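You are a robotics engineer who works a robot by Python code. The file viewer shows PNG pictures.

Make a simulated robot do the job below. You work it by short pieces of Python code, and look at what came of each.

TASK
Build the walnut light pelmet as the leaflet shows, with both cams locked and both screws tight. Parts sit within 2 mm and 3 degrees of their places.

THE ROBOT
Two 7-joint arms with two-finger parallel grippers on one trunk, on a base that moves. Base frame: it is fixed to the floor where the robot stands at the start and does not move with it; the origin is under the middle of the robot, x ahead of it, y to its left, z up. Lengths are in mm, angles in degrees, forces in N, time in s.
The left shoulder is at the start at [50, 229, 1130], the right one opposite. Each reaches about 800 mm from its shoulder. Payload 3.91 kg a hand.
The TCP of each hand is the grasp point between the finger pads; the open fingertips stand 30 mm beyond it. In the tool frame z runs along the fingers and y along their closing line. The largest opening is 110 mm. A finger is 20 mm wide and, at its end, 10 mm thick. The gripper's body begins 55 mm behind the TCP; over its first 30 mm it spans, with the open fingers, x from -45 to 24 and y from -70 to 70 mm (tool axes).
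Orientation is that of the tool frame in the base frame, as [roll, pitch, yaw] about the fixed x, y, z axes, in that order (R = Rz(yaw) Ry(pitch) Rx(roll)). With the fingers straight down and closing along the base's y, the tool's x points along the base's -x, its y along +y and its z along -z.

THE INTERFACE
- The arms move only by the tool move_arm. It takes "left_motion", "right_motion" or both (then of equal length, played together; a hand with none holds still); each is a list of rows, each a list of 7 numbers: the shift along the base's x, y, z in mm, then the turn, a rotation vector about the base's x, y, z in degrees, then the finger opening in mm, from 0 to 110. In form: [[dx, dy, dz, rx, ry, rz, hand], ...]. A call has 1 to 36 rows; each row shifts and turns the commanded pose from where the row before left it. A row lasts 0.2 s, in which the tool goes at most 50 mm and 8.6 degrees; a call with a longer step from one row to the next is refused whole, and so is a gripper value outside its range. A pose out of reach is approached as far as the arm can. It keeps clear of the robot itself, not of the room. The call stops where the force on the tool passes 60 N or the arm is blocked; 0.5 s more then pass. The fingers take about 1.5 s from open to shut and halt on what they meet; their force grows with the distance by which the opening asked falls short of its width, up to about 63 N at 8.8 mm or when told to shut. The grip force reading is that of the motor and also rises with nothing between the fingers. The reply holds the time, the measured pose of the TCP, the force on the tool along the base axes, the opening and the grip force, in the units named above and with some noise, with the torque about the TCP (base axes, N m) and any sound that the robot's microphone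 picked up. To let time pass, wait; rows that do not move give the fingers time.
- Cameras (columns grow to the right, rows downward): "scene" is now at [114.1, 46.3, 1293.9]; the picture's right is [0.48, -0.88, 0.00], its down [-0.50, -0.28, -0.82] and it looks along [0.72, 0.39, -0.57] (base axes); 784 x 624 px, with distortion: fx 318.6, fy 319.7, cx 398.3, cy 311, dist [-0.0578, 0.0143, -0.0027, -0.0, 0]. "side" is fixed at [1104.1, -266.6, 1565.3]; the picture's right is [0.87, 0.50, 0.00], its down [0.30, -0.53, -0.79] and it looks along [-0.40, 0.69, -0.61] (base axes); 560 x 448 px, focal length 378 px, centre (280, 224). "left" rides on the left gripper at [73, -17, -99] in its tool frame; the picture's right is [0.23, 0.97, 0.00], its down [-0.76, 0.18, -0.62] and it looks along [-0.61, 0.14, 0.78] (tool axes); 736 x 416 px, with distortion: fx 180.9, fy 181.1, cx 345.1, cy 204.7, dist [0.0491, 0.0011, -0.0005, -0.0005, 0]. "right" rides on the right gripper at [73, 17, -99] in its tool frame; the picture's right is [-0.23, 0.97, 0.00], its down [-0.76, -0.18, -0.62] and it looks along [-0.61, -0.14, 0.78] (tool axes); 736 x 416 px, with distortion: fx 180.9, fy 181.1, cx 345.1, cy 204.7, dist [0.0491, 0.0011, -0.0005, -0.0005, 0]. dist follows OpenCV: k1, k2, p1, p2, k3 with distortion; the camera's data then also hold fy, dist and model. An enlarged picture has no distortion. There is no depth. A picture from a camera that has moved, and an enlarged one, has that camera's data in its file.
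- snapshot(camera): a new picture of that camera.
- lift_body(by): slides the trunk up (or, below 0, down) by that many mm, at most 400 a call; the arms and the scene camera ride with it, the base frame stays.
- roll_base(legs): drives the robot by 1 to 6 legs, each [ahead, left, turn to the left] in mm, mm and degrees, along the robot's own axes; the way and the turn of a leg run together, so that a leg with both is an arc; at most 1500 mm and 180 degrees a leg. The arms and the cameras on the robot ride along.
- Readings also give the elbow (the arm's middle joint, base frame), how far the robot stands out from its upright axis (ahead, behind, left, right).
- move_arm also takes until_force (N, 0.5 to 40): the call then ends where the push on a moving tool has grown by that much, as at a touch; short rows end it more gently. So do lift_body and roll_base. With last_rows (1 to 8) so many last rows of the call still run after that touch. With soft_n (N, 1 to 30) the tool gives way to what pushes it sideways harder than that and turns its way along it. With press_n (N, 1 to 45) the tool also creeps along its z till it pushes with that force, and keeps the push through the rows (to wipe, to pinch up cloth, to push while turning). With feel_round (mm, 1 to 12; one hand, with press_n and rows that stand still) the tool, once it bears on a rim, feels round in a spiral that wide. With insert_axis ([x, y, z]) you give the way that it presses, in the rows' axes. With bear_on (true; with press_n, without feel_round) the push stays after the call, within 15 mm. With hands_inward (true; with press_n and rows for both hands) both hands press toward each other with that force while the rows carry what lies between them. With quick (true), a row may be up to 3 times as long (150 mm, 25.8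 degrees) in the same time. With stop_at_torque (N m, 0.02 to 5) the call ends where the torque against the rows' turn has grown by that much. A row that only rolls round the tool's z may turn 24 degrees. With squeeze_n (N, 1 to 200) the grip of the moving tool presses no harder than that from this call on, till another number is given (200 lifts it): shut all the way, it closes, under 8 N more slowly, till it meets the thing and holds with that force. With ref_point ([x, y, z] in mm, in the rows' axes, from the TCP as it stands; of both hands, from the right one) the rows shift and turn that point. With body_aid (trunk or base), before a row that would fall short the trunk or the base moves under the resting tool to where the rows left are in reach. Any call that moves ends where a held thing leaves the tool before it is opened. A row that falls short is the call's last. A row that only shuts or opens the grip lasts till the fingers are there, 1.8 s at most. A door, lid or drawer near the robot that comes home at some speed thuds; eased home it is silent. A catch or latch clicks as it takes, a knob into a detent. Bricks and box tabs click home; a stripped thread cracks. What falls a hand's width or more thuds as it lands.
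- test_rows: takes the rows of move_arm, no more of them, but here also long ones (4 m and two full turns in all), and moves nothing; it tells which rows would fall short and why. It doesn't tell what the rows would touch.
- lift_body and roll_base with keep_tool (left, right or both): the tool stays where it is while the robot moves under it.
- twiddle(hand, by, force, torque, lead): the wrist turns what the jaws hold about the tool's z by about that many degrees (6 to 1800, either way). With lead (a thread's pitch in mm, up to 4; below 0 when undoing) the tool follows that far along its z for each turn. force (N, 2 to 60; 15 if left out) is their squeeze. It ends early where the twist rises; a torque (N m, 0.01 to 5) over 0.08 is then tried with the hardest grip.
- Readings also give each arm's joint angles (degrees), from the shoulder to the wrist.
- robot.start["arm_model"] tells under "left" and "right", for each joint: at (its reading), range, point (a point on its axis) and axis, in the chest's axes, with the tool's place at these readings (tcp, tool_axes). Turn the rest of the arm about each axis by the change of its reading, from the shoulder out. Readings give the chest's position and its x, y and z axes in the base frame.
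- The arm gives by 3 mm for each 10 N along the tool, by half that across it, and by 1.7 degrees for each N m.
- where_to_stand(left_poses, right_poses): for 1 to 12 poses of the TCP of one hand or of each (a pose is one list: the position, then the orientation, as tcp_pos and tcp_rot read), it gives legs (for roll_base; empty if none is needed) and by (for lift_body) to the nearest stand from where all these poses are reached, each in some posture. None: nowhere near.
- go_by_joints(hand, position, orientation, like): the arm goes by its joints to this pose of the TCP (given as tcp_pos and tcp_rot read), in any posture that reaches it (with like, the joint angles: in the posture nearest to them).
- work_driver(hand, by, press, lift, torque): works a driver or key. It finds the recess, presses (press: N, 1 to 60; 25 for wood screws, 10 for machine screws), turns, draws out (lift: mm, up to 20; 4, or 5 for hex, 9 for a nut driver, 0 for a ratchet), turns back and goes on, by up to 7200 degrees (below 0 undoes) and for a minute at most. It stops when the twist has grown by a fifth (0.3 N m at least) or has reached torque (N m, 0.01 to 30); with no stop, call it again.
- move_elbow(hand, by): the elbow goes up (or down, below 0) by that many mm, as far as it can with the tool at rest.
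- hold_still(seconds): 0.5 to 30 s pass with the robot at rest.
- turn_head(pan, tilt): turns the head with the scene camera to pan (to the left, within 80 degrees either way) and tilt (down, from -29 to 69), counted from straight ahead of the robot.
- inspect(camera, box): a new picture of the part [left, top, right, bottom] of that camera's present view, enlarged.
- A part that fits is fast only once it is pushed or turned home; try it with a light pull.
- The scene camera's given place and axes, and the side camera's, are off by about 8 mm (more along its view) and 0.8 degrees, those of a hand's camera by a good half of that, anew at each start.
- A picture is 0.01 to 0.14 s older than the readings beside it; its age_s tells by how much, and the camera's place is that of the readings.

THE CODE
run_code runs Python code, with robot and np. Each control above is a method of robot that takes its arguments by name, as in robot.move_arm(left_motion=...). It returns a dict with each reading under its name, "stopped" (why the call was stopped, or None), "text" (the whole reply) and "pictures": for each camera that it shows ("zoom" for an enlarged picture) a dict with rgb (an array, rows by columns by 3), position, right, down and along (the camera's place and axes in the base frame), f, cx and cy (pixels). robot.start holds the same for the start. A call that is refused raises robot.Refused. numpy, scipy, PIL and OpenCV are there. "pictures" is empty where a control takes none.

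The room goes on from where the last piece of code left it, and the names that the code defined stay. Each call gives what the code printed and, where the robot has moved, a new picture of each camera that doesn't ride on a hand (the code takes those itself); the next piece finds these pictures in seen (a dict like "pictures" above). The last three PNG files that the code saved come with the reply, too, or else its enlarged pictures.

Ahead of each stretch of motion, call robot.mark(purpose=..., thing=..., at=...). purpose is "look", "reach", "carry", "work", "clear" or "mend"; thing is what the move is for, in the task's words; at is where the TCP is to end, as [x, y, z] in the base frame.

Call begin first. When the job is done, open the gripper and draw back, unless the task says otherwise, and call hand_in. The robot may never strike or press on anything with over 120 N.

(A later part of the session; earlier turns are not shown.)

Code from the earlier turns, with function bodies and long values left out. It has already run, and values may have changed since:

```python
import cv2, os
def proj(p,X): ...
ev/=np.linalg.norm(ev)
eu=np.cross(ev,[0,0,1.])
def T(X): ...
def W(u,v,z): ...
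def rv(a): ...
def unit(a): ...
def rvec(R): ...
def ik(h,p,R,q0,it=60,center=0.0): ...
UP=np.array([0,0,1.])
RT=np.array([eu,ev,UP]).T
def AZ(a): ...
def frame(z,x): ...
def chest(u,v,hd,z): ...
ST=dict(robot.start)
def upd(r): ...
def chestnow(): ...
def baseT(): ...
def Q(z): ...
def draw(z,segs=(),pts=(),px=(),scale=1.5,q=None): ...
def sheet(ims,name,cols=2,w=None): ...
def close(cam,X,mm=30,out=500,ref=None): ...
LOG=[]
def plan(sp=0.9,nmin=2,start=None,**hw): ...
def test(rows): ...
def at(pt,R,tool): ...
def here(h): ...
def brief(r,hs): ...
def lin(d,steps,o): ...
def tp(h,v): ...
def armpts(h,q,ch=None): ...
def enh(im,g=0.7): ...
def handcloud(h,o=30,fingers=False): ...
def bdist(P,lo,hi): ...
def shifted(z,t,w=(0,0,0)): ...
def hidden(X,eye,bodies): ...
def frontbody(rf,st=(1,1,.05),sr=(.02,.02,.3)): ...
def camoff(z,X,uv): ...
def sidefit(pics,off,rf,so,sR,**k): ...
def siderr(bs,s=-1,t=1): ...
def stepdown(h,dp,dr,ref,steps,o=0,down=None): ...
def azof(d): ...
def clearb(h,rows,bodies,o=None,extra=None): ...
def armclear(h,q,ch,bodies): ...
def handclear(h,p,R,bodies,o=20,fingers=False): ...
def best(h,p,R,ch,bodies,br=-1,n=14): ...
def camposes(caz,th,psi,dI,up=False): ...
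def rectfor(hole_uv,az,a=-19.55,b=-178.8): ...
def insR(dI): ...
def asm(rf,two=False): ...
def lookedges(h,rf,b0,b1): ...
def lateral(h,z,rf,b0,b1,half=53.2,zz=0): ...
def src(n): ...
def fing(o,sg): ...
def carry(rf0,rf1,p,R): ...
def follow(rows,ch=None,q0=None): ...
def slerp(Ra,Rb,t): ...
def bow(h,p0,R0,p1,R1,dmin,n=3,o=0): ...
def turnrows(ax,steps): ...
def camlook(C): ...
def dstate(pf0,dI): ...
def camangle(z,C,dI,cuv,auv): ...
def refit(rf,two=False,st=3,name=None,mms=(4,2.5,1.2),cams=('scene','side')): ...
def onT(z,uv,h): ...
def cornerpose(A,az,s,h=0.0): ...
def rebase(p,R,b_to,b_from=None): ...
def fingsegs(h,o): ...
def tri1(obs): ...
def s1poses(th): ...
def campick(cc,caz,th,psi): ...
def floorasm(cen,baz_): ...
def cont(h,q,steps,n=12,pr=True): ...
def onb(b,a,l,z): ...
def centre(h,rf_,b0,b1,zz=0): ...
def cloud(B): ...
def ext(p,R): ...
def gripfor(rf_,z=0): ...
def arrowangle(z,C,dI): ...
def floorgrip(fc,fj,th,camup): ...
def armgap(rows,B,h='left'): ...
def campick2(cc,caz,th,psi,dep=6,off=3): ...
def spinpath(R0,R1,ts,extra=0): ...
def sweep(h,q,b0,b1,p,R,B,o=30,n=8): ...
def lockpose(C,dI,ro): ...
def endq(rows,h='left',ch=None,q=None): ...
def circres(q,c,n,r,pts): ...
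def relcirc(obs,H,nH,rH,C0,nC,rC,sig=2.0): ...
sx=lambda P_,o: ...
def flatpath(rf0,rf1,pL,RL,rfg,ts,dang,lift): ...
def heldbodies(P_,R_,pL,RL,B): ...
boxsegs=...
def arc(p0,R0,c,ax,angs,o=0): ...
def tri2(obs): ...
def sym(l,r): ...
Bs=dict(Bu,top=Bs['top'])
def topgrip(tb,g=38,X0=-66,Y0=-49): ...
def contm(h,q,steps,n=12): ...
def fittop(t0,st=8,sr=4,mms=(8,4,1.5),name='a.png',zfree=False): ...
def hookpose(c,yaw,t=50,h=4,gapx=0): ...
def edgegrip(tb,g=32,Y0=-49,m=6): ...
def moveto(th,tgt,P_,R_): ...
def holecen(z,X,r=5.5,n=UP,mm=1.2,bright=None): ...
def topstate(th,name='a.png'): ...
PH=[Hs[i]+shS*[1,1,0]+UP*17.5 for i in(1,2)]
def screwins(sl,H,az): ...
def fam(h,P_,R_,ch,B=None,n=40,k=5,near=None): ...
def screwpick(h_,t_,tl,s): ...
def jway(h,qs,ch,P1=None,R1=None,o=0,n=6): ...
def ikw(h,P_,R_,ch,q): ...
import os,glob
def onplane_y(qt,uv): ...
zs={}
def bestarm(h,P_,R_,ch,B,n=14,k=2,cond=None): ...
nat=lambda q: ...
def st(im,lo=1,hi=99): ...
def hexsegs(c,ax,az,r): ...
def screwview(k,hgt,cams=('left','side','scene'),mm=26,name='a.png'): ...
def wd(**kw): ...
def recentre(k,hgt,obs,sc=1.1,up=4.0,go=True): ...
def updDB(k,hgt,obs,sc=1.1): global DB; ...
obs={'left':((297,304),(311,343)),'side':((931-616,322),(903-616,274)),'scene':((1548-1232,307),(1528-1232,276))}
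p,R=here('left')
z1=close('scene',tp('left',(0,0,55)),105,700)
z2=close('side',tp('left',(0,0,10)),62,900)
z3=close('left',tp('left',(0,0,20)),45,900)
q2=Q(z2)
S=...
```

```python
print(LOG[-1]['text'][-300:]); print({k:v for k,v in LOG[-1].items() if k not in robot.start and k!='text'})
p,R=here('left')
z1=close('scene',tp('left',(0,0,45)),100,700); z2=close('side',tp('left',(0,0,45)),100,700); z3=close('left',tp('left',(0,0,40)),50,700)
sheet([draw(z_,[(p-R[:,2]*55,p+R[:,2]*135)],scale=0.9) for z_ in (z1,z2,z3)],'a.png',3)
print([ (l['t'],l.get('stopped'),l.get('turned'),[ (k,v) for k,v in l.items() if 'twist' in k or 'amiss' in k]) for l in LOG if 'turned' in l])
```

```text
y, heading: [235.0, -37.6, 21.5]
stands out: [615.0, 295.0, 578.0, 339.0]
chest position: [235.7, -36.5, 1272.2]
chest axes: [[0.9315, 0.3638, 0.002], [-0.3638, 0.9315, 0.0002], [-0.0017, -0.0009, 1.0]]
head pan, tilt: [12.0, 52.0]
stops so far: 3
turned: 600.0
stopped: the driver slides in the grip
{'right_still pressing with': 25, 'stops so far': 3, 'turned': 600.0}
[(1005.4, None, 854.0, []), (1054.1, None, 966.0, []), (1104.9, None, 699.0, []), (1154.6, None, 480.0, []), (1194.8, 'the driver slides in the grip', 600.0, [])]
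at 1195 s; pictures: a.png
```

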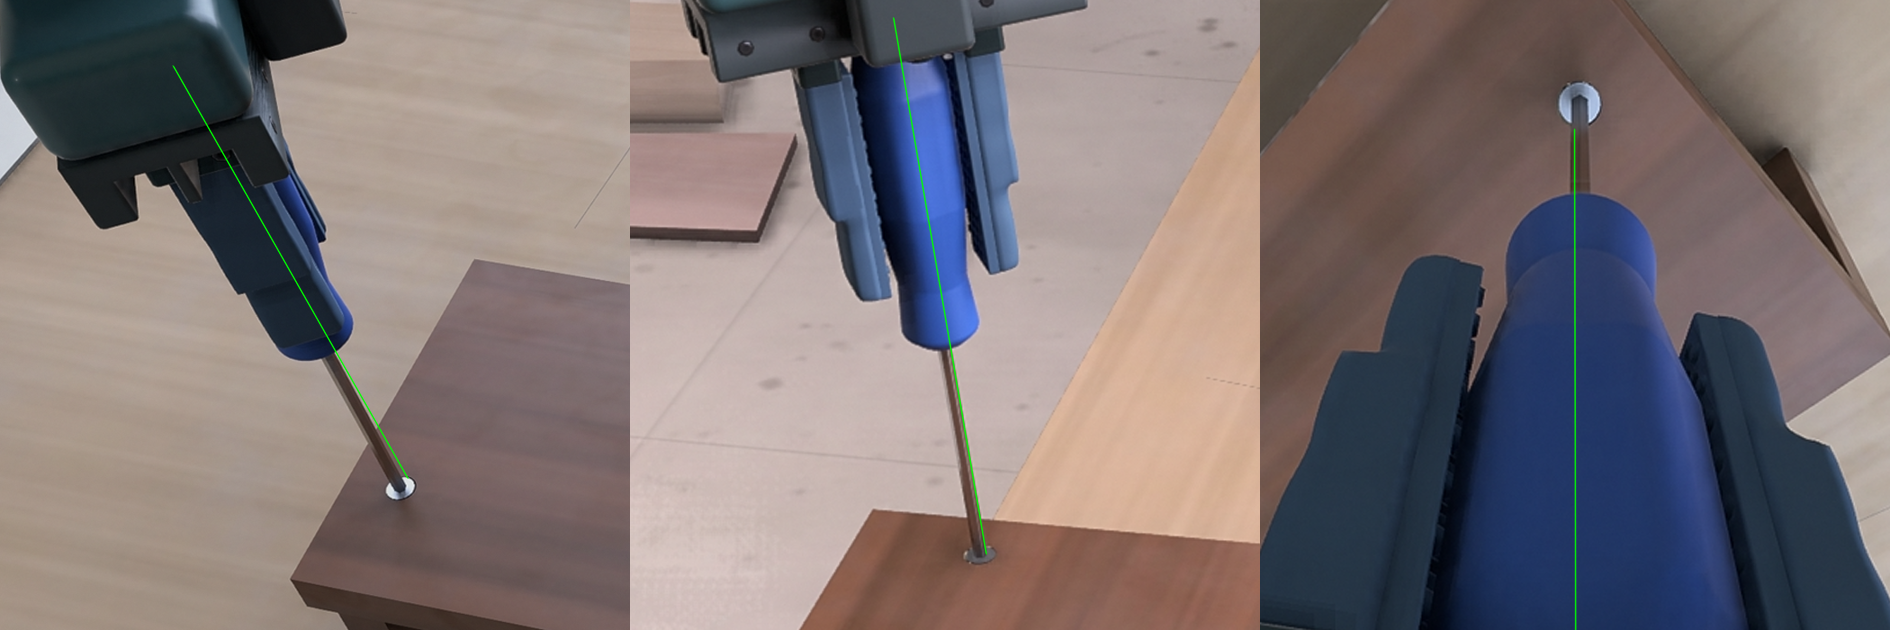

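```python
za=close('side',PH[0]+UP*38,45,800); zb=close('scene',PH[0]+UP*38,45,800)
sheet([draw(za,[(PH[0],PH[0]+UP*80)],scale=1),draw(zb,[(PH[0],PH[0]+UP*80)],scale=1)],'a.png')
for cam in ['left','side','scene']: zs[cam]=close(cam,PH[0],8,600)
sheet([enh(zs[c]['rgb'],0.8) for c in ['left','side','scene']],'b.png',3)
```

```text
at 1195 s; pictures: a.png, b.png
```

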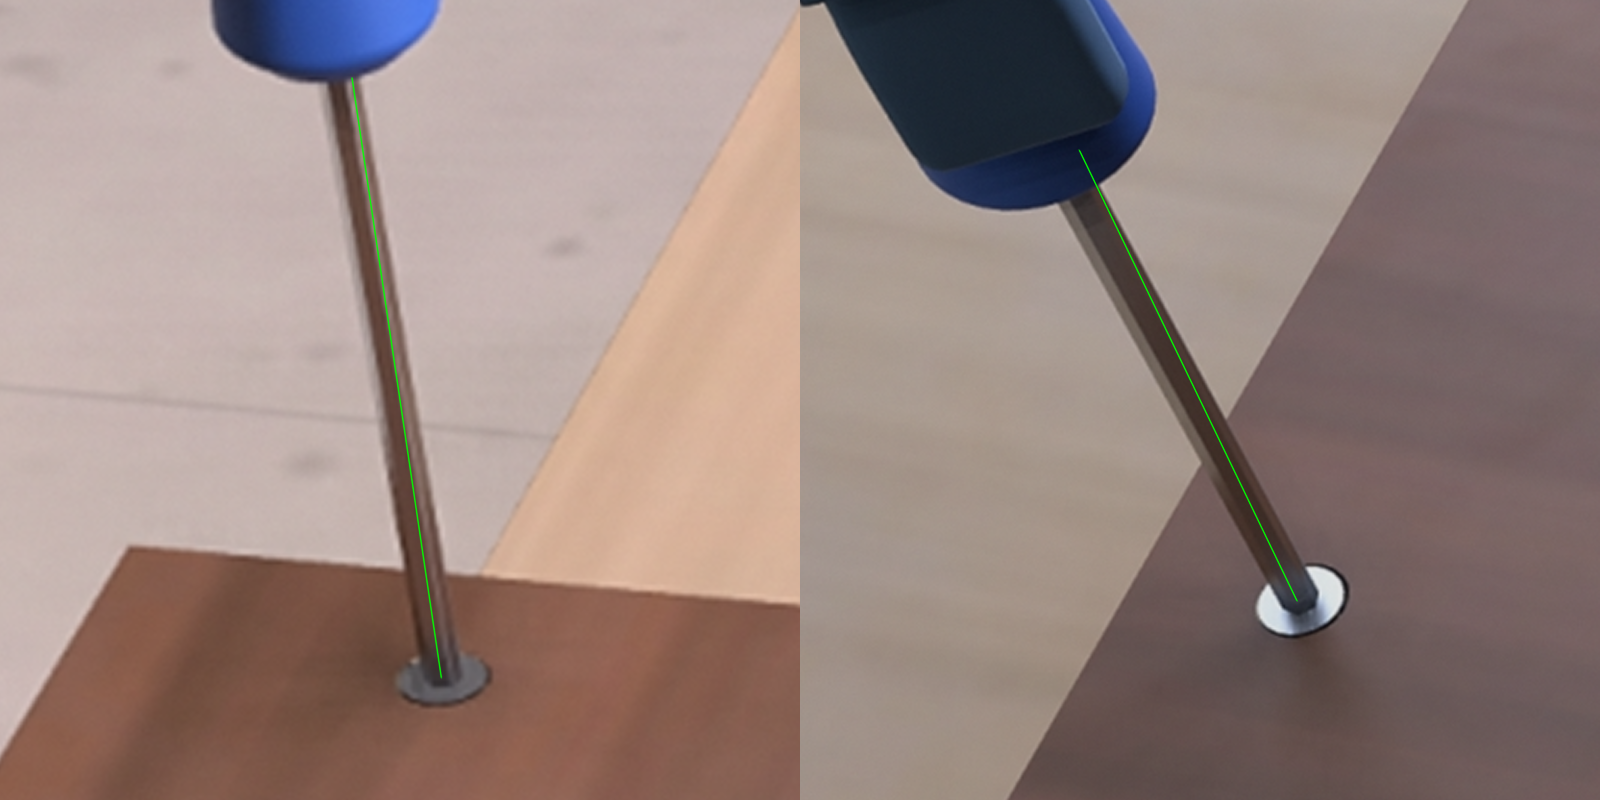

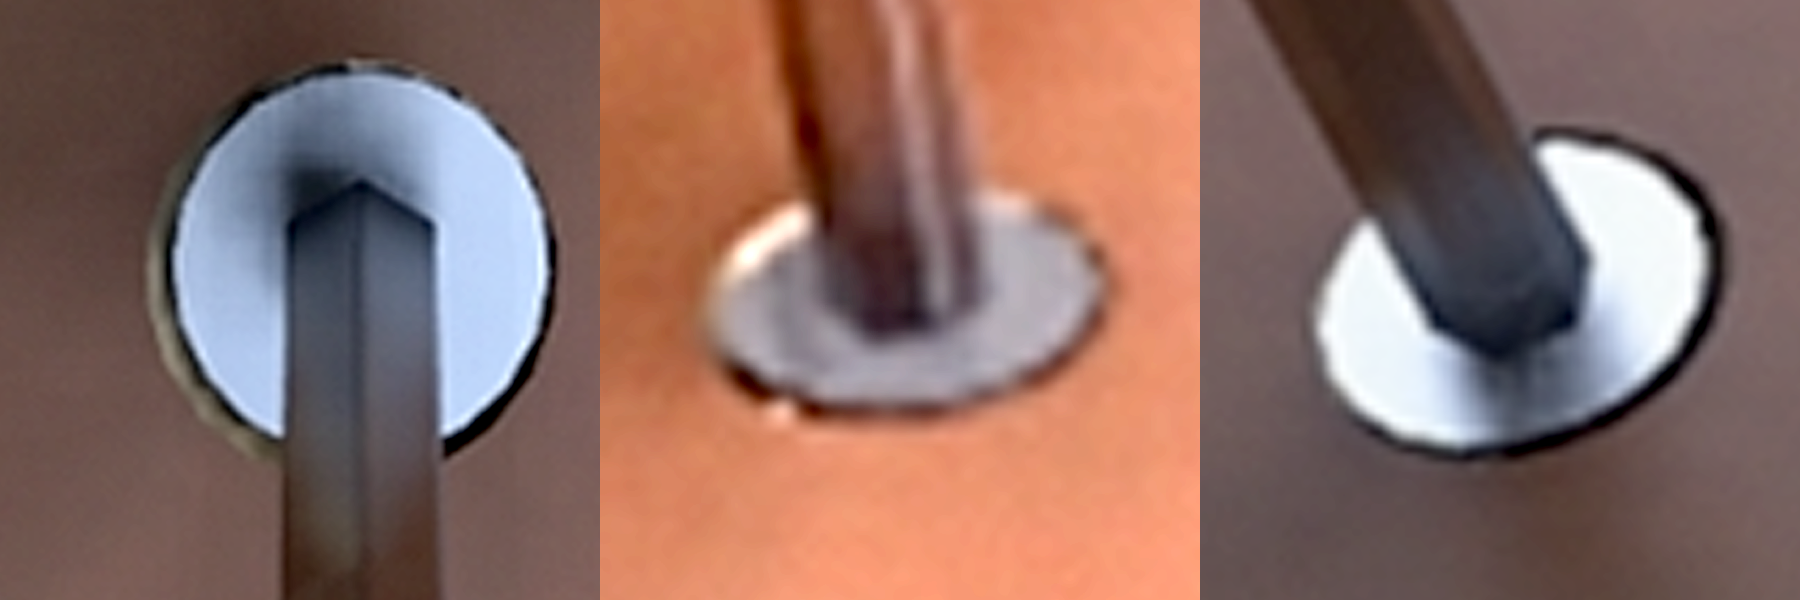

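```python
Xs,e=tri2([(za,(343,78)),(zb,(1058-800,150))]); Xh,e2=tri2([(za,(443,677)),(zb,(1299-800,599))]); axd=unit(Xh-Xs); print(T(Xs),T(Xh),e,e2,np.degrees(RT.T@axd))
def tw(steps,k=0,first=None,**kw):
    p,R=here('left'); ref=PH[k]-p
    rows=np.array([np.r_[0,0,0,-UP*s,0] for s in steps])
    if first is not None: rows=np.vstack([first,rows])
    r=upd(robot.move_arm(left_motion=np.round(rows,3).tolist(),ref_point=[float(x) for x in ref],**kw)); LOG.append({k_:v for k_,v in r.items() if k_!='pictures'}); brief(r,['left'])
    p2,R2=here('left'); print('  turned',-(rvec(R2@R.T)@UP).round(1),'twist',ST['left_wrist_torque'][2]); return r
rot=np.degrees(np.cross(axd,-UP)); print(RT.T@rot)
```

```text
[ 72.95 467.14 204.4 ] [ 74.31 465.61 124.72] [0.81, 0.81] [0.06, 0.06] [  0.98  -1.1  -57.28]
[1.1  0.98 0.  ]
at 1195 s; pictures: none, as the robot has not moved
```

```python
r=tw([],first=np.r_[-UP*4,rot,0]) if False else None
p,R=here('left')
r=upd(robot.move_arm(left_motion=[np.round(np.r_[-UP*4,rot,0],3).tolist()],ref_point=[float(x) for x in PH[0]-p])); brief(r,['left'])
r=tw([3]*14,stop_at_torque=1.0)
for cam in ['left','side','scene']: zs[cam]=close(cam,PH[0],8,600)
sheet([enh(zs[c]['rgb'],0.8) for c in ['left','side','scene']],'b.png',3)
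```

```text
left T [ 73.05 465.45 262.02] read-cam [ 0.8  -1.55 -0.27] F [-1.98 -0.41 13.  ] M [ 0.03  0.28 -0.1 ] open 29.2 grip 63.2 q [64.2, 66.0, -56.3, 121.5, 86.0, -102.2, -5.7]
  t 1195.4 stopped None chest z 1272.9 ['right_still pressing with: 25', "left joints allow a turn about the tool's z of: [160.0, -170.0]", 'stops so far: 3']
  left T [ 74.35 465.77 261.28] read-cam [-0.86 -1.42 -0.73] F [-0.2  -0.24 -0.3 ] M [-0.01  0.09  0.52] open 26.7 grip 63.0 q [63.9, 66.1, -55.8, 121.0, 86.8, -102.1, -28.0]
  t 1198.0 stopped stopped in row 10 (left hand): the torque grew by the amount asked; the commanded pose is now the measured one chest z 1272.9 ['right_still pressing with: 25', "left joints allow a turn about the tool's z of: [140.0, -200.0]", 'stops so far: 3', 'stopped in row 10 (left hand): the torque grew by the amount asked; the commanded pose is now the measured one']
  turned 21.9 twist 0.52
at 1198 s; pictures: scene, side, b.png
```

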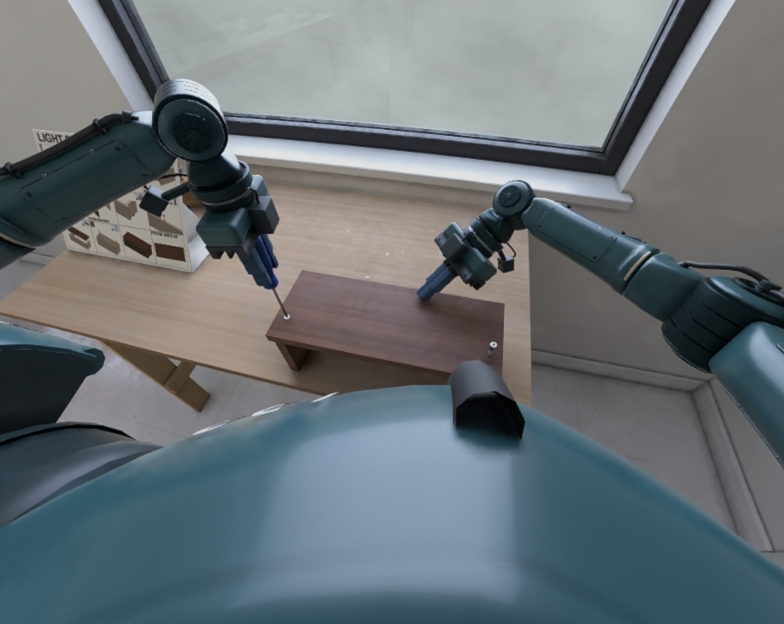

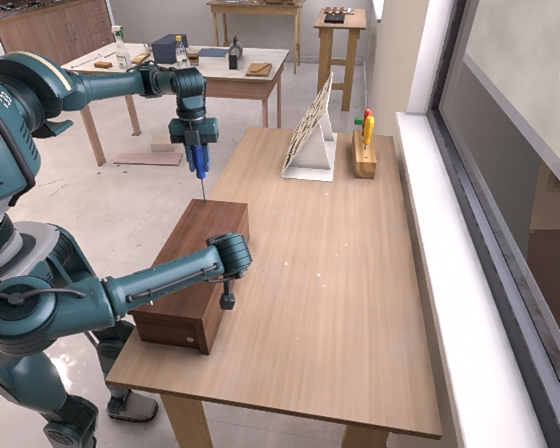

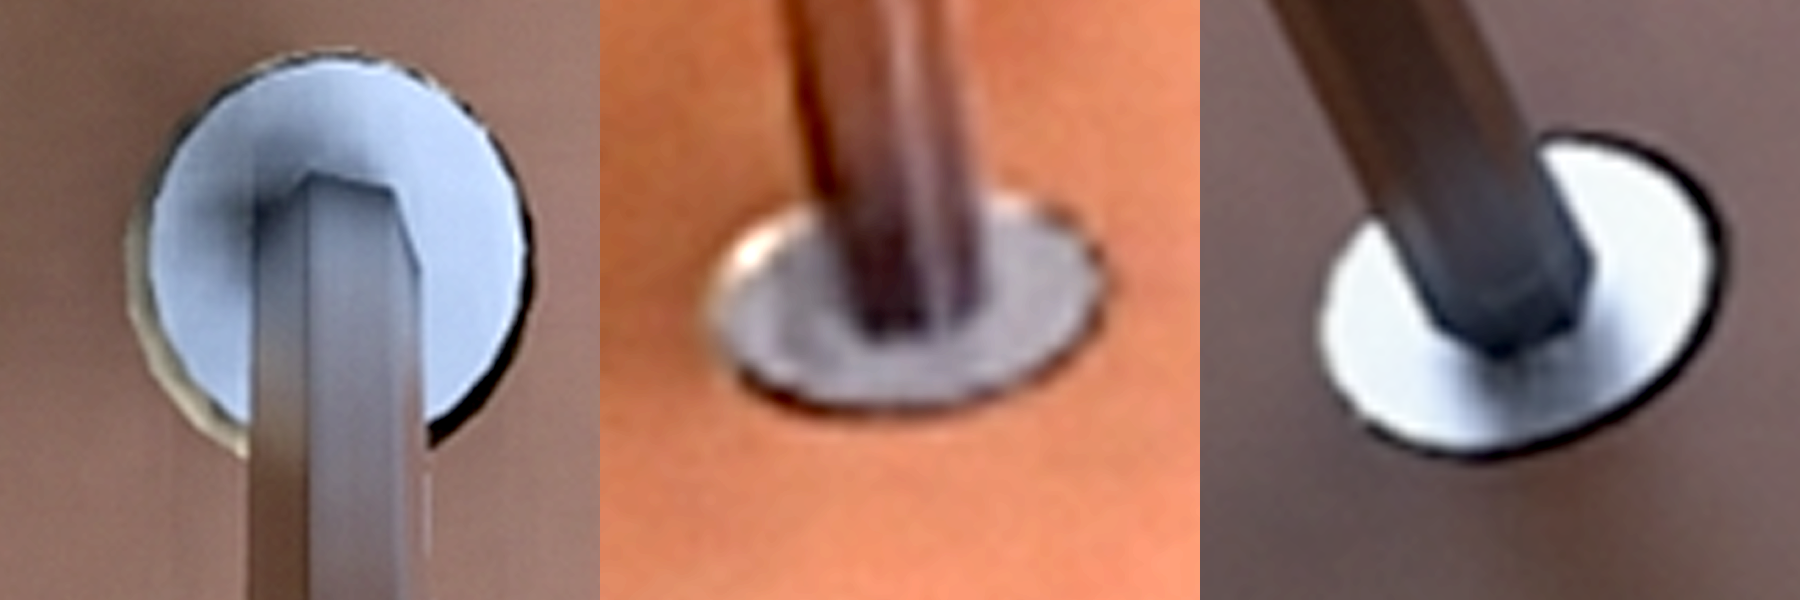

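```python
ims=[enh(zs['scene']['rgb'],0.8)]
r=tw([3,2],first=np.r_[-UP*4,0,0,0,0]); z=close('scene',PH[0],8,600); ims.append(enh(z['rgb'],0.8))
if ST['left_opening']<28:
    r=tw([2,2]); z=close('scene',PH[0],8,600); ims.append(enh(z['rgb'],0.8))
sheet(ims,'b.png',3)
```

```text
left T [ 73.46 466.33 261.03] read-cam [-0.24 -1.87 -0.68] F [-2.35 -0.81  8.8 ] M [-0.16  0.21  1.35] open 26.8 grip 63.0 q [63.6, 66.3, -55.7, 120.9, 86.8, -101.7, -30.7]
  t 1199.0 stopped None chest z 1272.8 ['right_still pressing with: 25', "left joints allow a turn about the tool's z of: [130.0, -200.0]", 'stops so far: 3']
  turned 2.8 twist 1.35
  left T [ 74.1  467.41 260.96] read-cam [-0.89 -2.95 -0.21] F [-3.34 -1.71  4.9 ] M [-0.18  0.29  1.75] open 26.9 grip 62.9 q [63.6, 66.1, -55.7, 121.0, 86.8, -101.9, -34.4]
  t 1199.9 stopped None chest z 1272.7 ['right_still pressing with: 25', "left joints allow a turn about the tool's z of: [130.0, -210.0]", 'stops so far: 3']
  turned 3.4 twist 1.75
at 1200 s; pictures: scene, side, b.png
```

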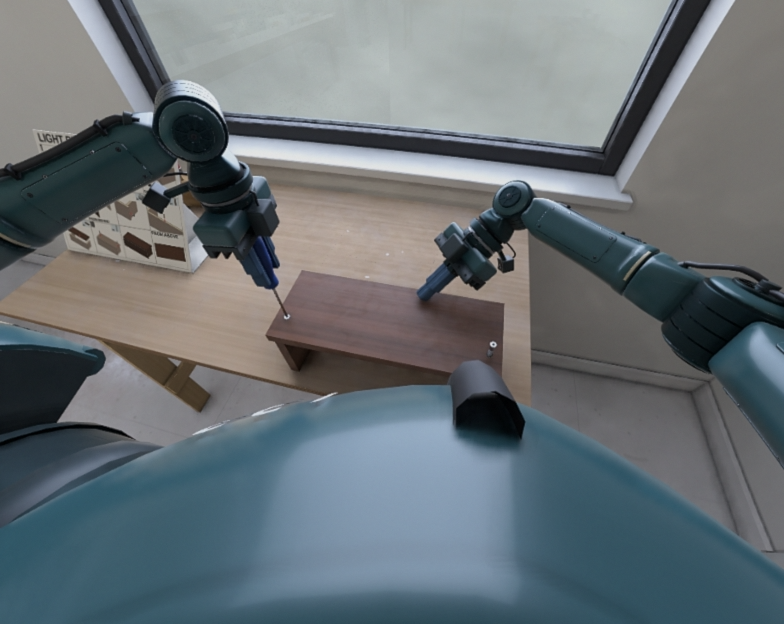

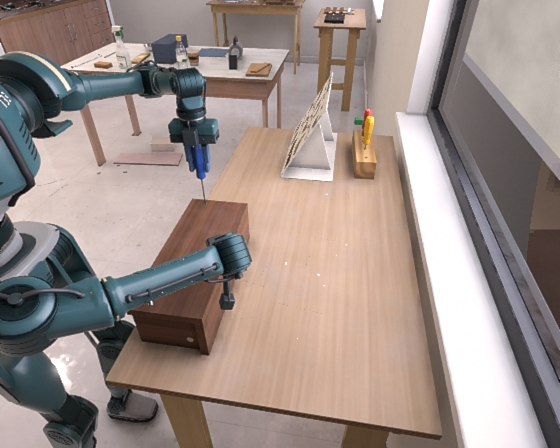

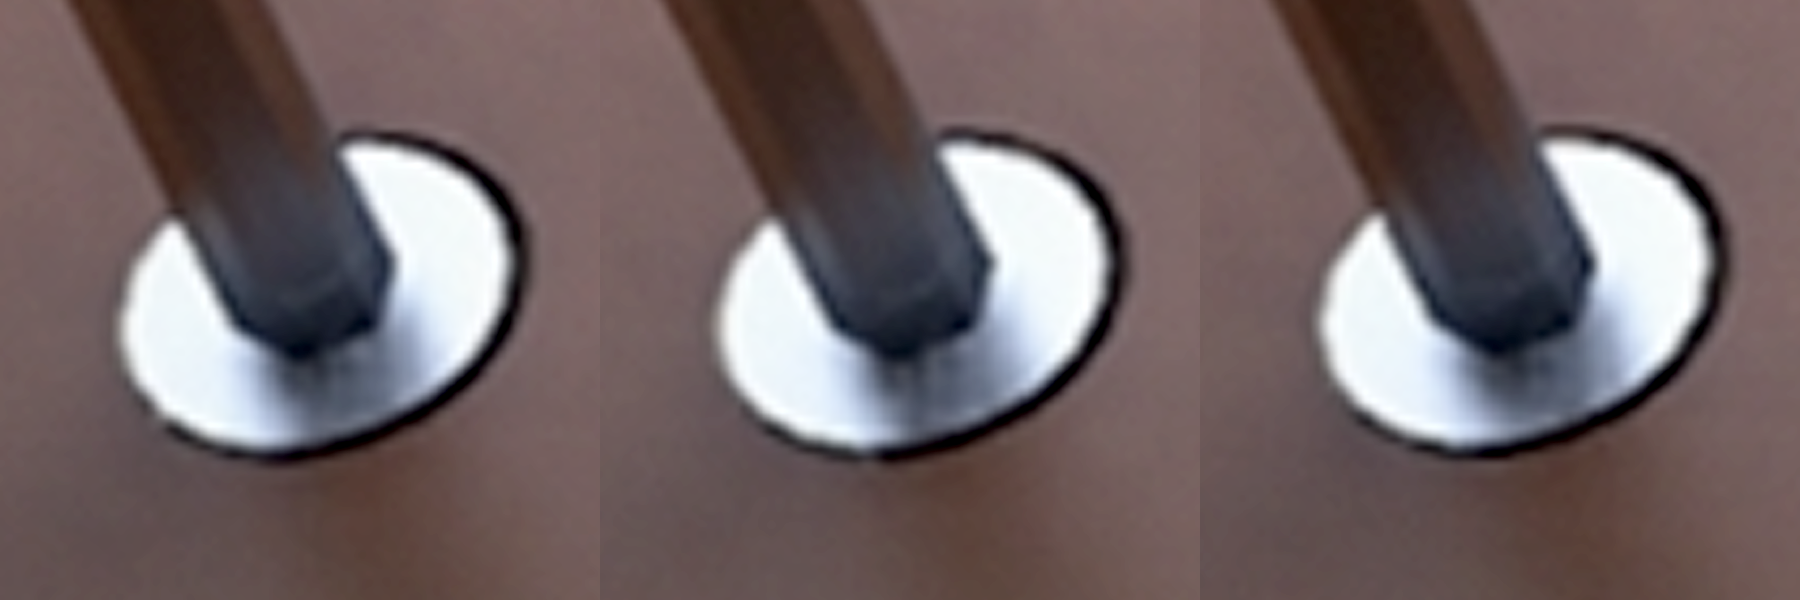

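```python
def bitview():
    z=close('left',tp('left',(4,0,131)),7,600); z2=close('scene',PH[KK],8,600); return np.vstack([enh(z['rgb'],0.8),enh(z2['rgb'],0.8)])
KK=0; ims=[bitview()]
r=tw([2,2],first=np.r_[-UP*1.5-eu*1.2-ev*0.6,0,0,0,0]); ims.append(bitview())
sheet(ims,'b.png',3)
```

```text
left T [ 74.95 465.35 260.31] read-cam [-1.6  -0.52 -1.16] F [-1.89 -0.45  9.9 ] M [0.02 0.15 0.77] open 27.8 grip 63.0 q [63.6, 65.9, -55.8, 120.5, 86.9, -102.2, -39.6]
  t 1200.9 stopped None chest z 1272.7 ['right_still pressing with: 25', "left joints allow a turn about the tool's z of: [130.0, -210.0]", 'stops so far: 3']
  turned 5.1 twist 0.77
at 1201 s; pictures: scene, side, b.png
```

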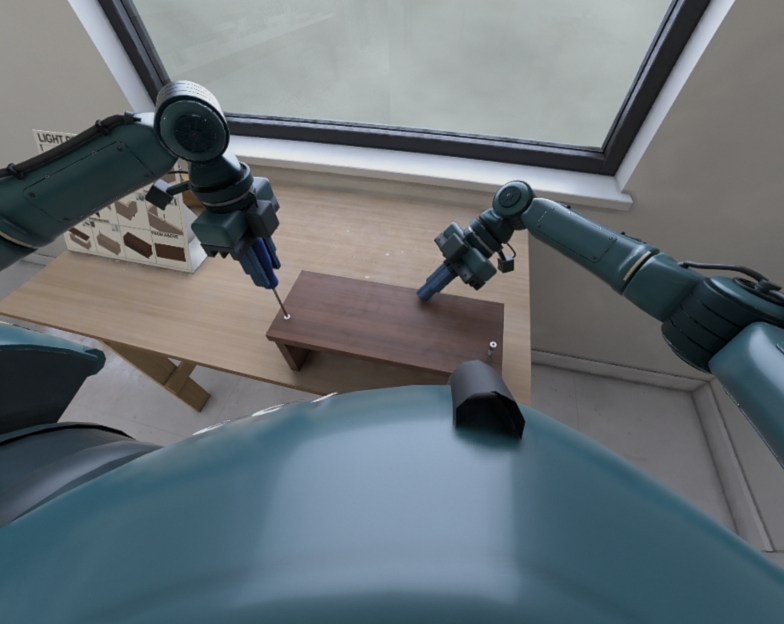

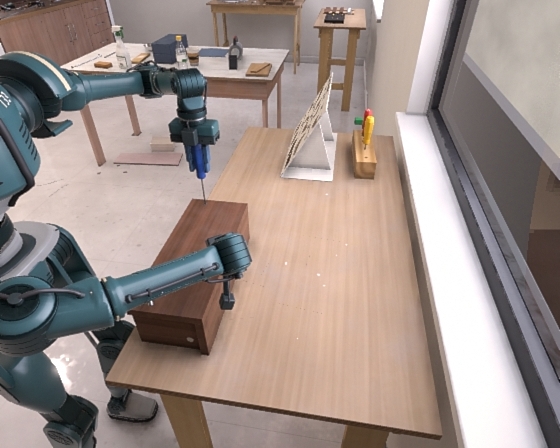

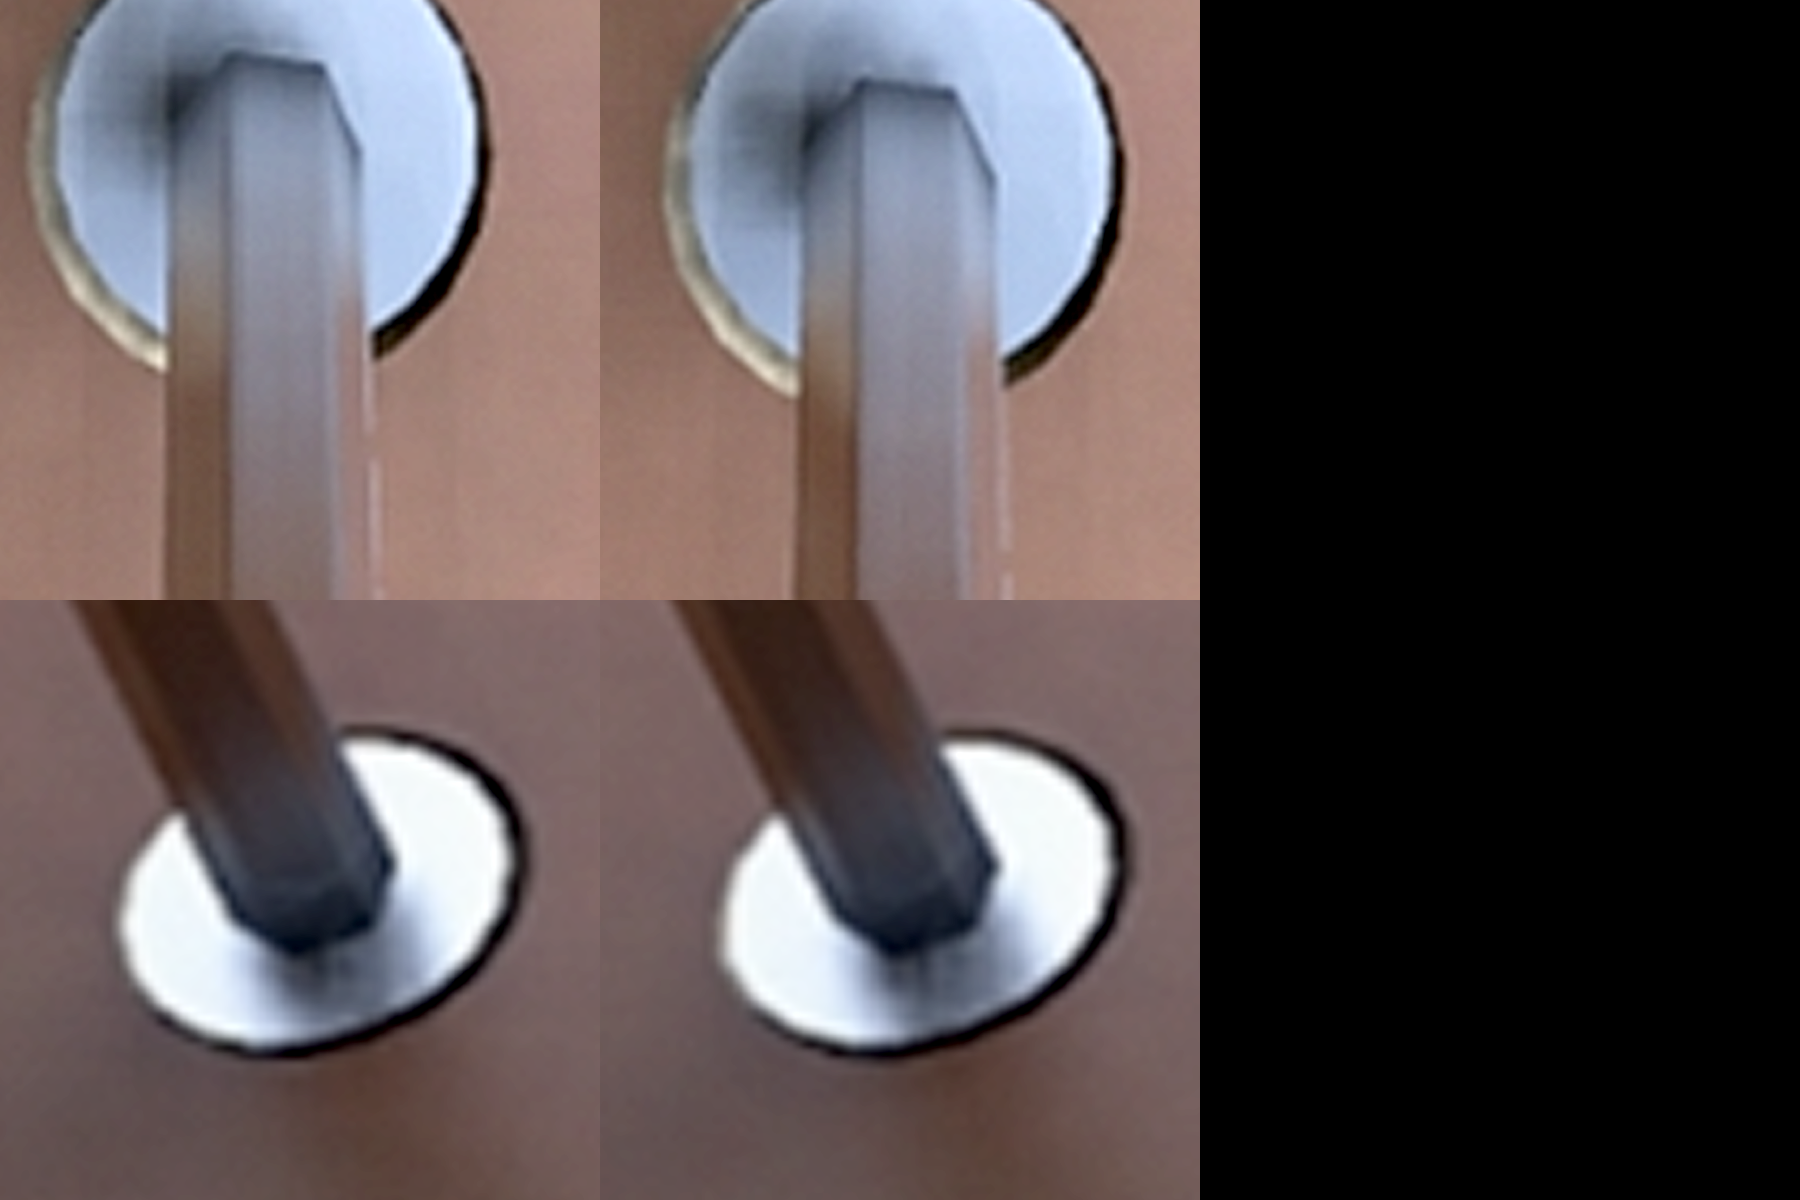

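```python
z=close('side',W(520,1122,110),70,900); q=Q(z)
b=Bs['xT']; print(b['lo'],b['hi'])
sheet([z['rgb'],draw(z,boxsegs(b),scale=1)],'a.png')
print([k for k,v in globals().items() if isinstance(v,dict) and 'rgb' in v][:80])
```

```text
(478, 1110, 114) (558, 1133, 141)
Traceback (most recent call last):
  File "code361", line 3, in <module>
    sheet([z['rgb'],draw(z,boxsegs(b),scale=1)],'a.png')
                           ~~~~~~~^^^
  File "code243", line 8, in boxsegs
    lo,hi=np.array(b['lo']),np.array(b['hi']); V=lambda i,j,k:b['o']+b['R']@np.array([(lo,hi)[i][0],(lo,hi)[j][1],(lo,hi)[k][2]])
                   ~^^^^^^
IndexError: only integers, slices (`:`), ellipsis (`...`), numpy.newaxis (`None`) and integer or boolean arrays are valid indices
at 1201 s; pictures: 3506_zoom.png
```

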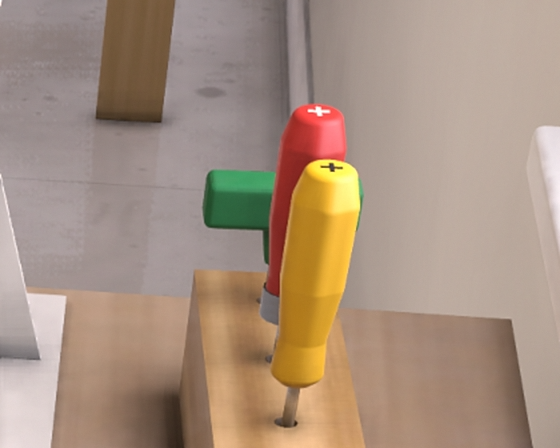

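```python
Xt=W(520,1122,120); cand=[]
def scan(name,v,depth=0):
    if isinstance(v,dict) and 'rgb' in v and 'position' in v:
        try:
            uv=proj(v,Xt); H_,W_=v['rgb'].shape[:2]
            if (Xt-v['position'])@v['along']>0 and 0<uv[0]<W_ and 0<uv[1]<H_: cand.append((v['f']/np.linalg.norm(Xt-v['position']),name,v,uv))
        except Exception as e: pass
    elif depth<2 and isinstance(v,dict):
        for k,x in list(v.items())[:30]: scan(name+'.'+str(k),x,depth+1)
    elif depth<2 and isinstance(v,(list,tuple)) and len(v)<30:
        for k,x in enumerate(v): scan(name+'.%d'%k,x,depth+1)
for k,v in list(globals().items()):
    if k not in('cand',): scan(k,v)
cand.sort(key=lambda t:-t[0]); print([(round(c[0],2),c[1],np.round(T(c[2]['position'])).tolist()) for c in cand[:25]])
print(len(glob.glob('/workdir/runs/start0/**/*.png',recursive=True)), os.getcwd(), glob.glob('/workdir/*'),glob.glob('/workdir/runs/start0/*')[:10])
```

```text
[(np.float64(6.09), 'z', [419.0, -349.0, 725.0]), (np.float64(6.09), 'q', [413.0, -350.0, 720.0]), (np.float64(3.9), 'zS', [419.0, -349.0, 725.0]), (np.float64(2.39), 'zz_.1', [582.0, 934.0, 263.0]), (np.float64(2.38), 'zz_.0', [419.0, -349.0, 725.0]), (np.float64(2.17), 'ZS', [240.0, 1468.0, 554.0]), (np.float64(2.04), 'ZR', [240.0, 1468.0, 554.0]), (np.float64(1.42), 'zz2', [419.0, -349.0, 725.0]), (np.float64(1.25), 'zz3', [419.0, -349.0, 725.0]), (np.float64(0.5), 's0', [230.0, 1474.0, 563.0]), (np.float64(0.34), 'N.left', [119.0, 857.0, 353.0]), (np.float64(0.25), 'seen.scene', [-199.0, 196.0, 570.0]), (np.float64(0.25), 'sc', [-391.0, 301.0, 453.0]), (np.float64(0.25), 'ST.pictures.scene', [-391.0, 301.0, 453.0]), (np.float64(0.25), 'scC', [-410.0, 298.0, 464.0]), (np.float64(0.25), 'ps.scene', [-317.0, 212.0, 494.0]), (np.float64(0.24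), 'seen.side', [419.0, -349.0, 725.0]), (np.float64(0.24), 'sd', [419.0, -349.0, 725.0]), (np.float64(0.24), 'ST.pictures.side', [419.0, -349.0, 725.0]), (np.float64(0.24), 'N.side', [419.0, -349.0, 725.0]), (np.float64(0.24), 'ps.side', [419.0, -349.0, 725.0]), (np.float64(0.24), 'sp', [419.0, -349.0, 725.0]), (np.float64(0.24), 's2', [419.0, -349.0, 725.0]), (np.float64(0.24), 's', [-323.0, 176.0, 568.0]), (np.float64(0.24), 'qs', [413.0, -350.0, 720.0])]
3351 /workdir/runs/start0 ['/workdir/pics', '/workdir/runs'] ['/workdir/runs/start0/now.json', '/workdir/runs/start0/a.png', '/workdir/runs/start0/c.png', '/workdir/runs/start0/printed.txt', '/workdir/runs/start0/pics', '/workdir/runs/start0/b.png']
at 1201 s; pictures: none, as the robot has not moved
```

```python
ims=[]
for sc_,n_,v,uv in cand:
    if n_ in('ZR','zz_.1','ZS'):
        h_px=int(75*sc_); x0,y0=int(uv[0]),int(uv[1]); im=v['rgb'][max(0,y0-h_px):y0+h_px,max(0,x0-h_px):x0+h_px]
        ims.append(cv2.resize(np.ascontiguousarray(im),None,fx=2,fy=2,interpolation=cv2.INTER_CUBIC))
sheet(ims,'a.png',3)
```

```text
at 1201 s; pictures: a.png
```

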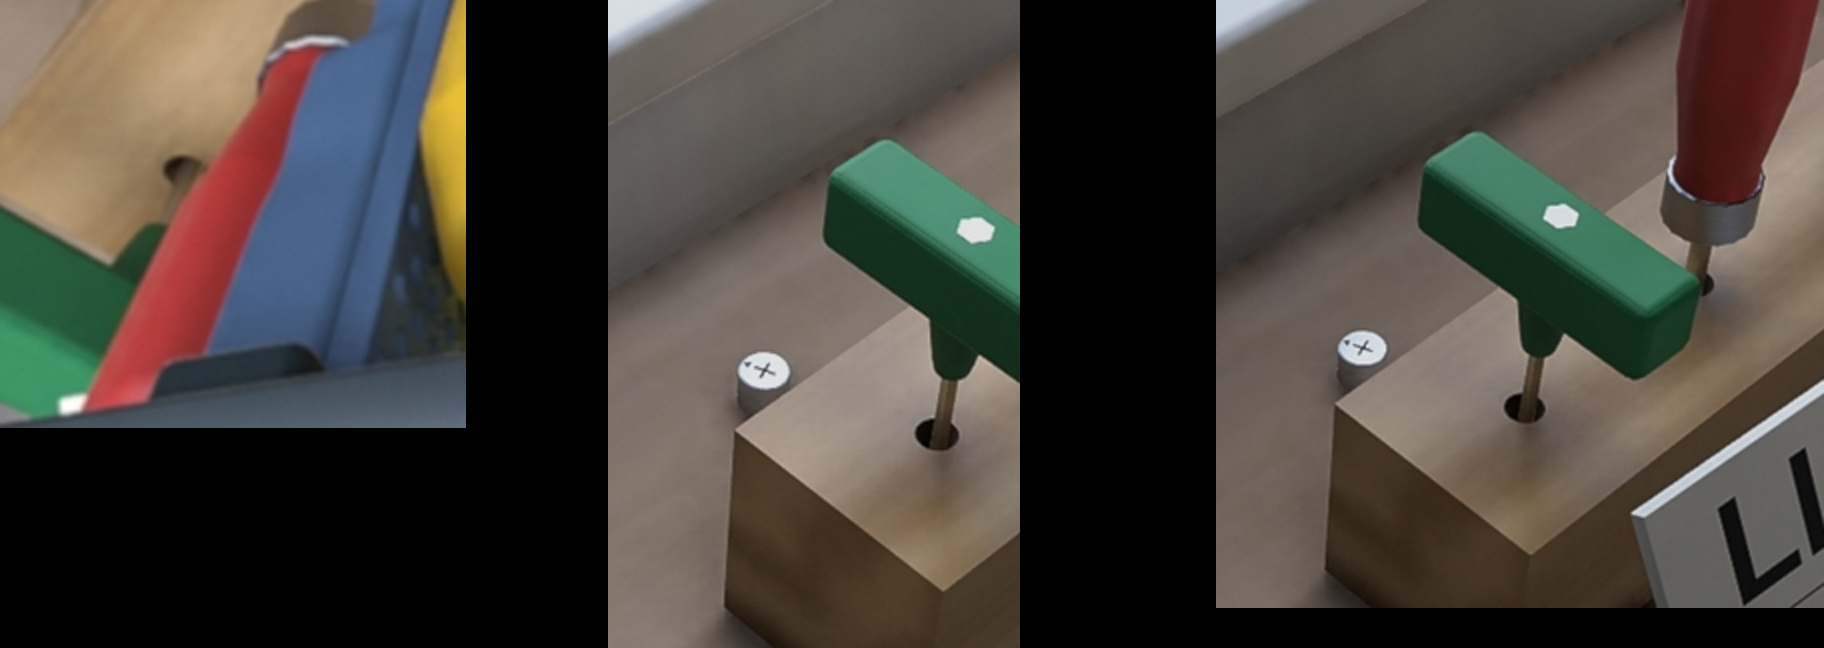

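```python
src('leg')
Bs['scr2']=dict(o=PH[0],R=RT,lo=np.array([-5,-5,0.]),hi=np.array([5,5,0.5]))
def arcposes(a,b,n=12):
    a=np.array(a,float); b=np.array(b,float); th=np.radians(b[2]-a[2]); ch_=b[:2]-a[:2]; out=[]
    for t in np.linspace(0,1,n+1):
        if abs(th)<1e-3: xy=a[:2]+ch_*t
        else:
            k=np.sin(th*t/2)/np.sin(th/2); an=th*(t-1)/2; xy=a[:2]+k*np.array([[np.cos(an),-np.sin(an)],[np.sin(an),np.cos(an)]])@ch_
        out.append(np.r_[xy,a[2]+(b[2]-a[2])*t])
    return out
def ride(h,P_,R_,q,a,b,B,o,extra=None,z=1273):
    hc=handcloud(h,o,True); hc=hc if extra is None else np.vstack([hc,extra]); out=[]
    for bb in arcposes(a,b):
        Pp,Rr2=rebase(P_,R_,a,bb); X=Pp+hc@Rr2.T
        d={k:bdist((X-x['o'])@x['R'],x['lo'],x['hi']) for k,x in B.items()}; k=min(d,key=d.get); out.append('%s%d/%d'%(k[:2],d[k],armclear(h,q,chest(*bb,z),B)))
    print(h,' '.join(out))
p,R=here('left'); DB=R.T@(PH[0]-UP*3-p); print(DB); drvB=np.array([[DB[0],DB[1],z_] for z_ in np.linspace(30,DB[2],14)])
Bn={k:v for k,v in Bs.items() if k!='xblue'}
b5=(-226,875,-38); ch5=chest(*b5,1273); ch=chestnow()
Rk=frame(-UP,AZ(-87.5)); Pk=at(W(515,865,140),Rk,DB)
pl,Rl_=rebase(Pk,Rk,b5); print(T(pl),azof(Rl_[:,0]),azof(R[:,0]))
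q0=np.array(ST['left_joint angles'])
for ex in (0,360,-360):
    Rs,a=spinpath(R,Rl_,[(0,0)],ex); print(ex,a)
print('T-key',bestarm('left',W(519,1121.7,138),frame(-UP,AZ(-90)),ch5,Bs,24,4,nat),handclear('left',W(519,1121.7,138),frame(-UP,AZ(-90)),{k:v for k,v in Bs.items() if k!='xT'},100,True))
print('blue',bestarm('left',at(W(529.2,918.6,5),Rk,DB),Rk,ch5,Bn,24,4,nat))
```

```text
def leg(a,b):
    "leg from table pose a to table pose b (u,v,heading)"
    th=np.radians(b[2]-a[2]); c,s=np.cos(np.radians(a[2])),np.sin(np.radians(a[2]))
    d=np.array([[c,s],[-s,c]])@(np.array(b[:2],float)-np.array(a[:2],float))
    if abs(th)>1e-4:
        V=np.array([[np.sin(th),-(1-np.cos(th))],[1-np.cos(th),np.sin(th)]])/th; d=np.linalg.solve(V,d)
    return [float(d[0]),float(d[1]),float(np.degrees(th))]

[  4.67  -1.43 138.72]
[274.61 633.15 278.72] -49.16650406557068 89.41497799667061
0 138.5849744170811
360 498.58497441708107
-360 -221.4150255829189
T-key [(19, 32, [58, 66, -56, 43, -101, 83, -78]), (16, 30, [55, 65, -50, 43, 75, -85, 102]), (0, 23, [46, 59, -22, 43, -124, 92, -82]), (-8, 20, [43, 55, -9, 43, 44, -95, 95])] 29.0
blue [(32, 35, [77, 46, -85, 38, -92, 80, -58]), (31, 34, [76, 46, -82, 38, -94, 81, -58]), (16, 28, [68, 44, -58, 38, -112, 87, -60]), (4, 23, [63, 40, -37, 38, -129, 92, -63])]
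at 1201 s; pictures: none, as the robot has not moved
```

```python
Rk=frame(-UP,AZ(-147.5)); Pk=at(W(518,872,150),Rk,DB)
pl,Rl_=rebase(Pk,Rk,b5); p,R=here('left'); p_r,R_r=here('right')
R1=rv(UP*6)@R; p1=PH[0]+rv(UP*6)@(p-PH[0])
un=np.array([np.r_[(p1-p)/2+UP*1.5,UP*3,0],np.r_[(p1-p)/2+UP*1.5,UP*3,0]])
wl=[(p1+UP*35,R1,0),((p1+pl)/2+UP*35,slerp(R1,Rl_,0.5),0),(pl,Rl_,0)]
rows=plan(0.9,start={'left':(p1,R1),'right':(p_r,R_r)},left=wl,right=[(p_r+UP*75,R_r,0)])
rows={'left':np.vstack([un,rows['left']]),'right':np.vstack([lin(UP,[4,6],0),rows['right']])}
test(rows); follow(rows); clearb('left',rows,Bn,27,drvB); print(np.round(rows['left'][:7],1))
qe=endq(rows); ride('left',pl,Rl_,qe,baseT(),b5,Bn,27,drvB); ride('right',p_r+UP*70,R_r,endq(rows,'right'),baseT(),b5,Bs,5)
for nm,(P_,R_) in dict(blue=(at(W(529.2,918.6,15),Rk,DB),Rk),T=(W(519,1121.7,138),frame(-UP,AZ(-90)))).items():
    for q3 in(-60,-90,-120,-140):
        q=np.array([60-(q3+60)*0.55,55,q3,40,100,-75,80.]); c_,Rc=ch5; q,e=ik('left',Rc.T@(P_-c_),Rc.T@R_,q,150); print(nm,np.round(q),round(e,1),round(armclear('left',q,ch5,Bs)),np.round(armpts('left',q,ch5)['elbow']))
```

```text
test(27 rows): every row is in reach
   left [  64.   66.  -56.  120.   87. -103.  -37.] 0.0 el [-126.  684.  380.]
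   left [  69.   64.  -53.  114.   90. -108.  -22.] 0.0 el [-116.  680.  391.]
   left [  71.   62.  -54.  101.   85. -109.    2.] 0.0 el [-103.  673.  393.]
   left [  74.   57.  -55.   85.   79. -110.   26.] 0.0 el [-81. 660. 394.]
   left [  77.   50.  -55.   66.   72. -109.   48.] 0.0 el [-51. 637. 398.]
   left [  83.   41.  -57.   41.   64. -105.   65.] 0.0 el [-15. 599. 415.]
   left [  83.   41.  -57.   40.   64. -104.   65.] 0.0 el [-13. 597. 416.]
   right [ 69.  11. -79.  58. 115. -78. -87.] 0.0 el [ 32. -91. 325.]
   right [ 70.  12. -79.  59. 116. -78. -86.] 0.0 el [ 34. -94. 332.]
   right [ 71.  12. -78.  61. 116. -79. -84.] 0.0 el [ 36. -97. 339.]
   right [ 73.  13. -78.  62. 117. -80. -82.] 0.0 el [  38. -100.  347.]
   right [ 74.  13. -77.  63. 118. -81. -81.] 0.0 el [  39. -102.  354.]
   right [ 76.  13. -77.  64. 118. -82. -79.] 0.0 el [  41. -103.  361.]
   right [ 76.  13. -77.  64. 118. -82. -79.] 0.0 el [  41. -103.  361.]
t-1 t0 s7 s31 t36 t37 t38 t41 t46 t51 t56 t62 t68 t74 t80 t87 t93 t101 t109 t119 t128 t138 t149 t155 t154 t153 t153
[[ 0.   0.1  1.5  0.   0.   3.   0. ]
 [ 0.   0.1  1.5  0.   0.   3.   0. ]
 [ 0.   0.   8.1  0.   0.   0.   0. ]
 [ 0.8  1.5 24.  -0.   0.   1.   0. ]
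 [ 5.7 11.   4.4 -0.   0.1  7.2  0. ]
 [ 5.7 11.   1.3 -0.   0.1  7.2  0. ]
 [ 5.7 11.   1.3 -0.   0.1  7.2  0. ]]
left to176/251 le164/238 le139/219 le115/202 le91/186 le65/170 le39/156 le22/145 le23/136 le37/129 le61/121 xr83/112 xr80/102
right to70/190 to70/173 to70/162 to70/156 to70/158 to70/166 to70/181 to69/186 to70/187 to80/187 to85/187 to85/187 to84/187
blue [ 75.  44. -73.  35.  79. -85.  60.] 0.0 32 [ 259. 1044.  376.]
blue [ 81.  45. -93.  35.  94. -80.  61.] 0.0 44 [ 262. 1044.  396.]
blue [  88.   44. -113.   35.  109.  -75.   60.] 0.0 54 [ 264. 1038.  415.]
blue [  91.   42. -125.   35.  120.  -72.   58.] 0.0 60 [ 265. 1032.  427.]
T [ 63.  67. -68.  43.  85. -81. 102.] 0.0 24 [ 226. 1166.  377.]
T [ 76.  68. -93.  43.  98. -76. 102.] 0.0 34 [ 230. 1164.  399.]
T [  88.   67. -116.   43.  111.  -71.  101.] 0.0 44 [ 235. 1158.  419.]
T [  95.   65. -130.   43.  119.  -68.  100.] 0.0 49 [ 238. 1151.  431.]
at 1201 s; pictures: scene, side
```

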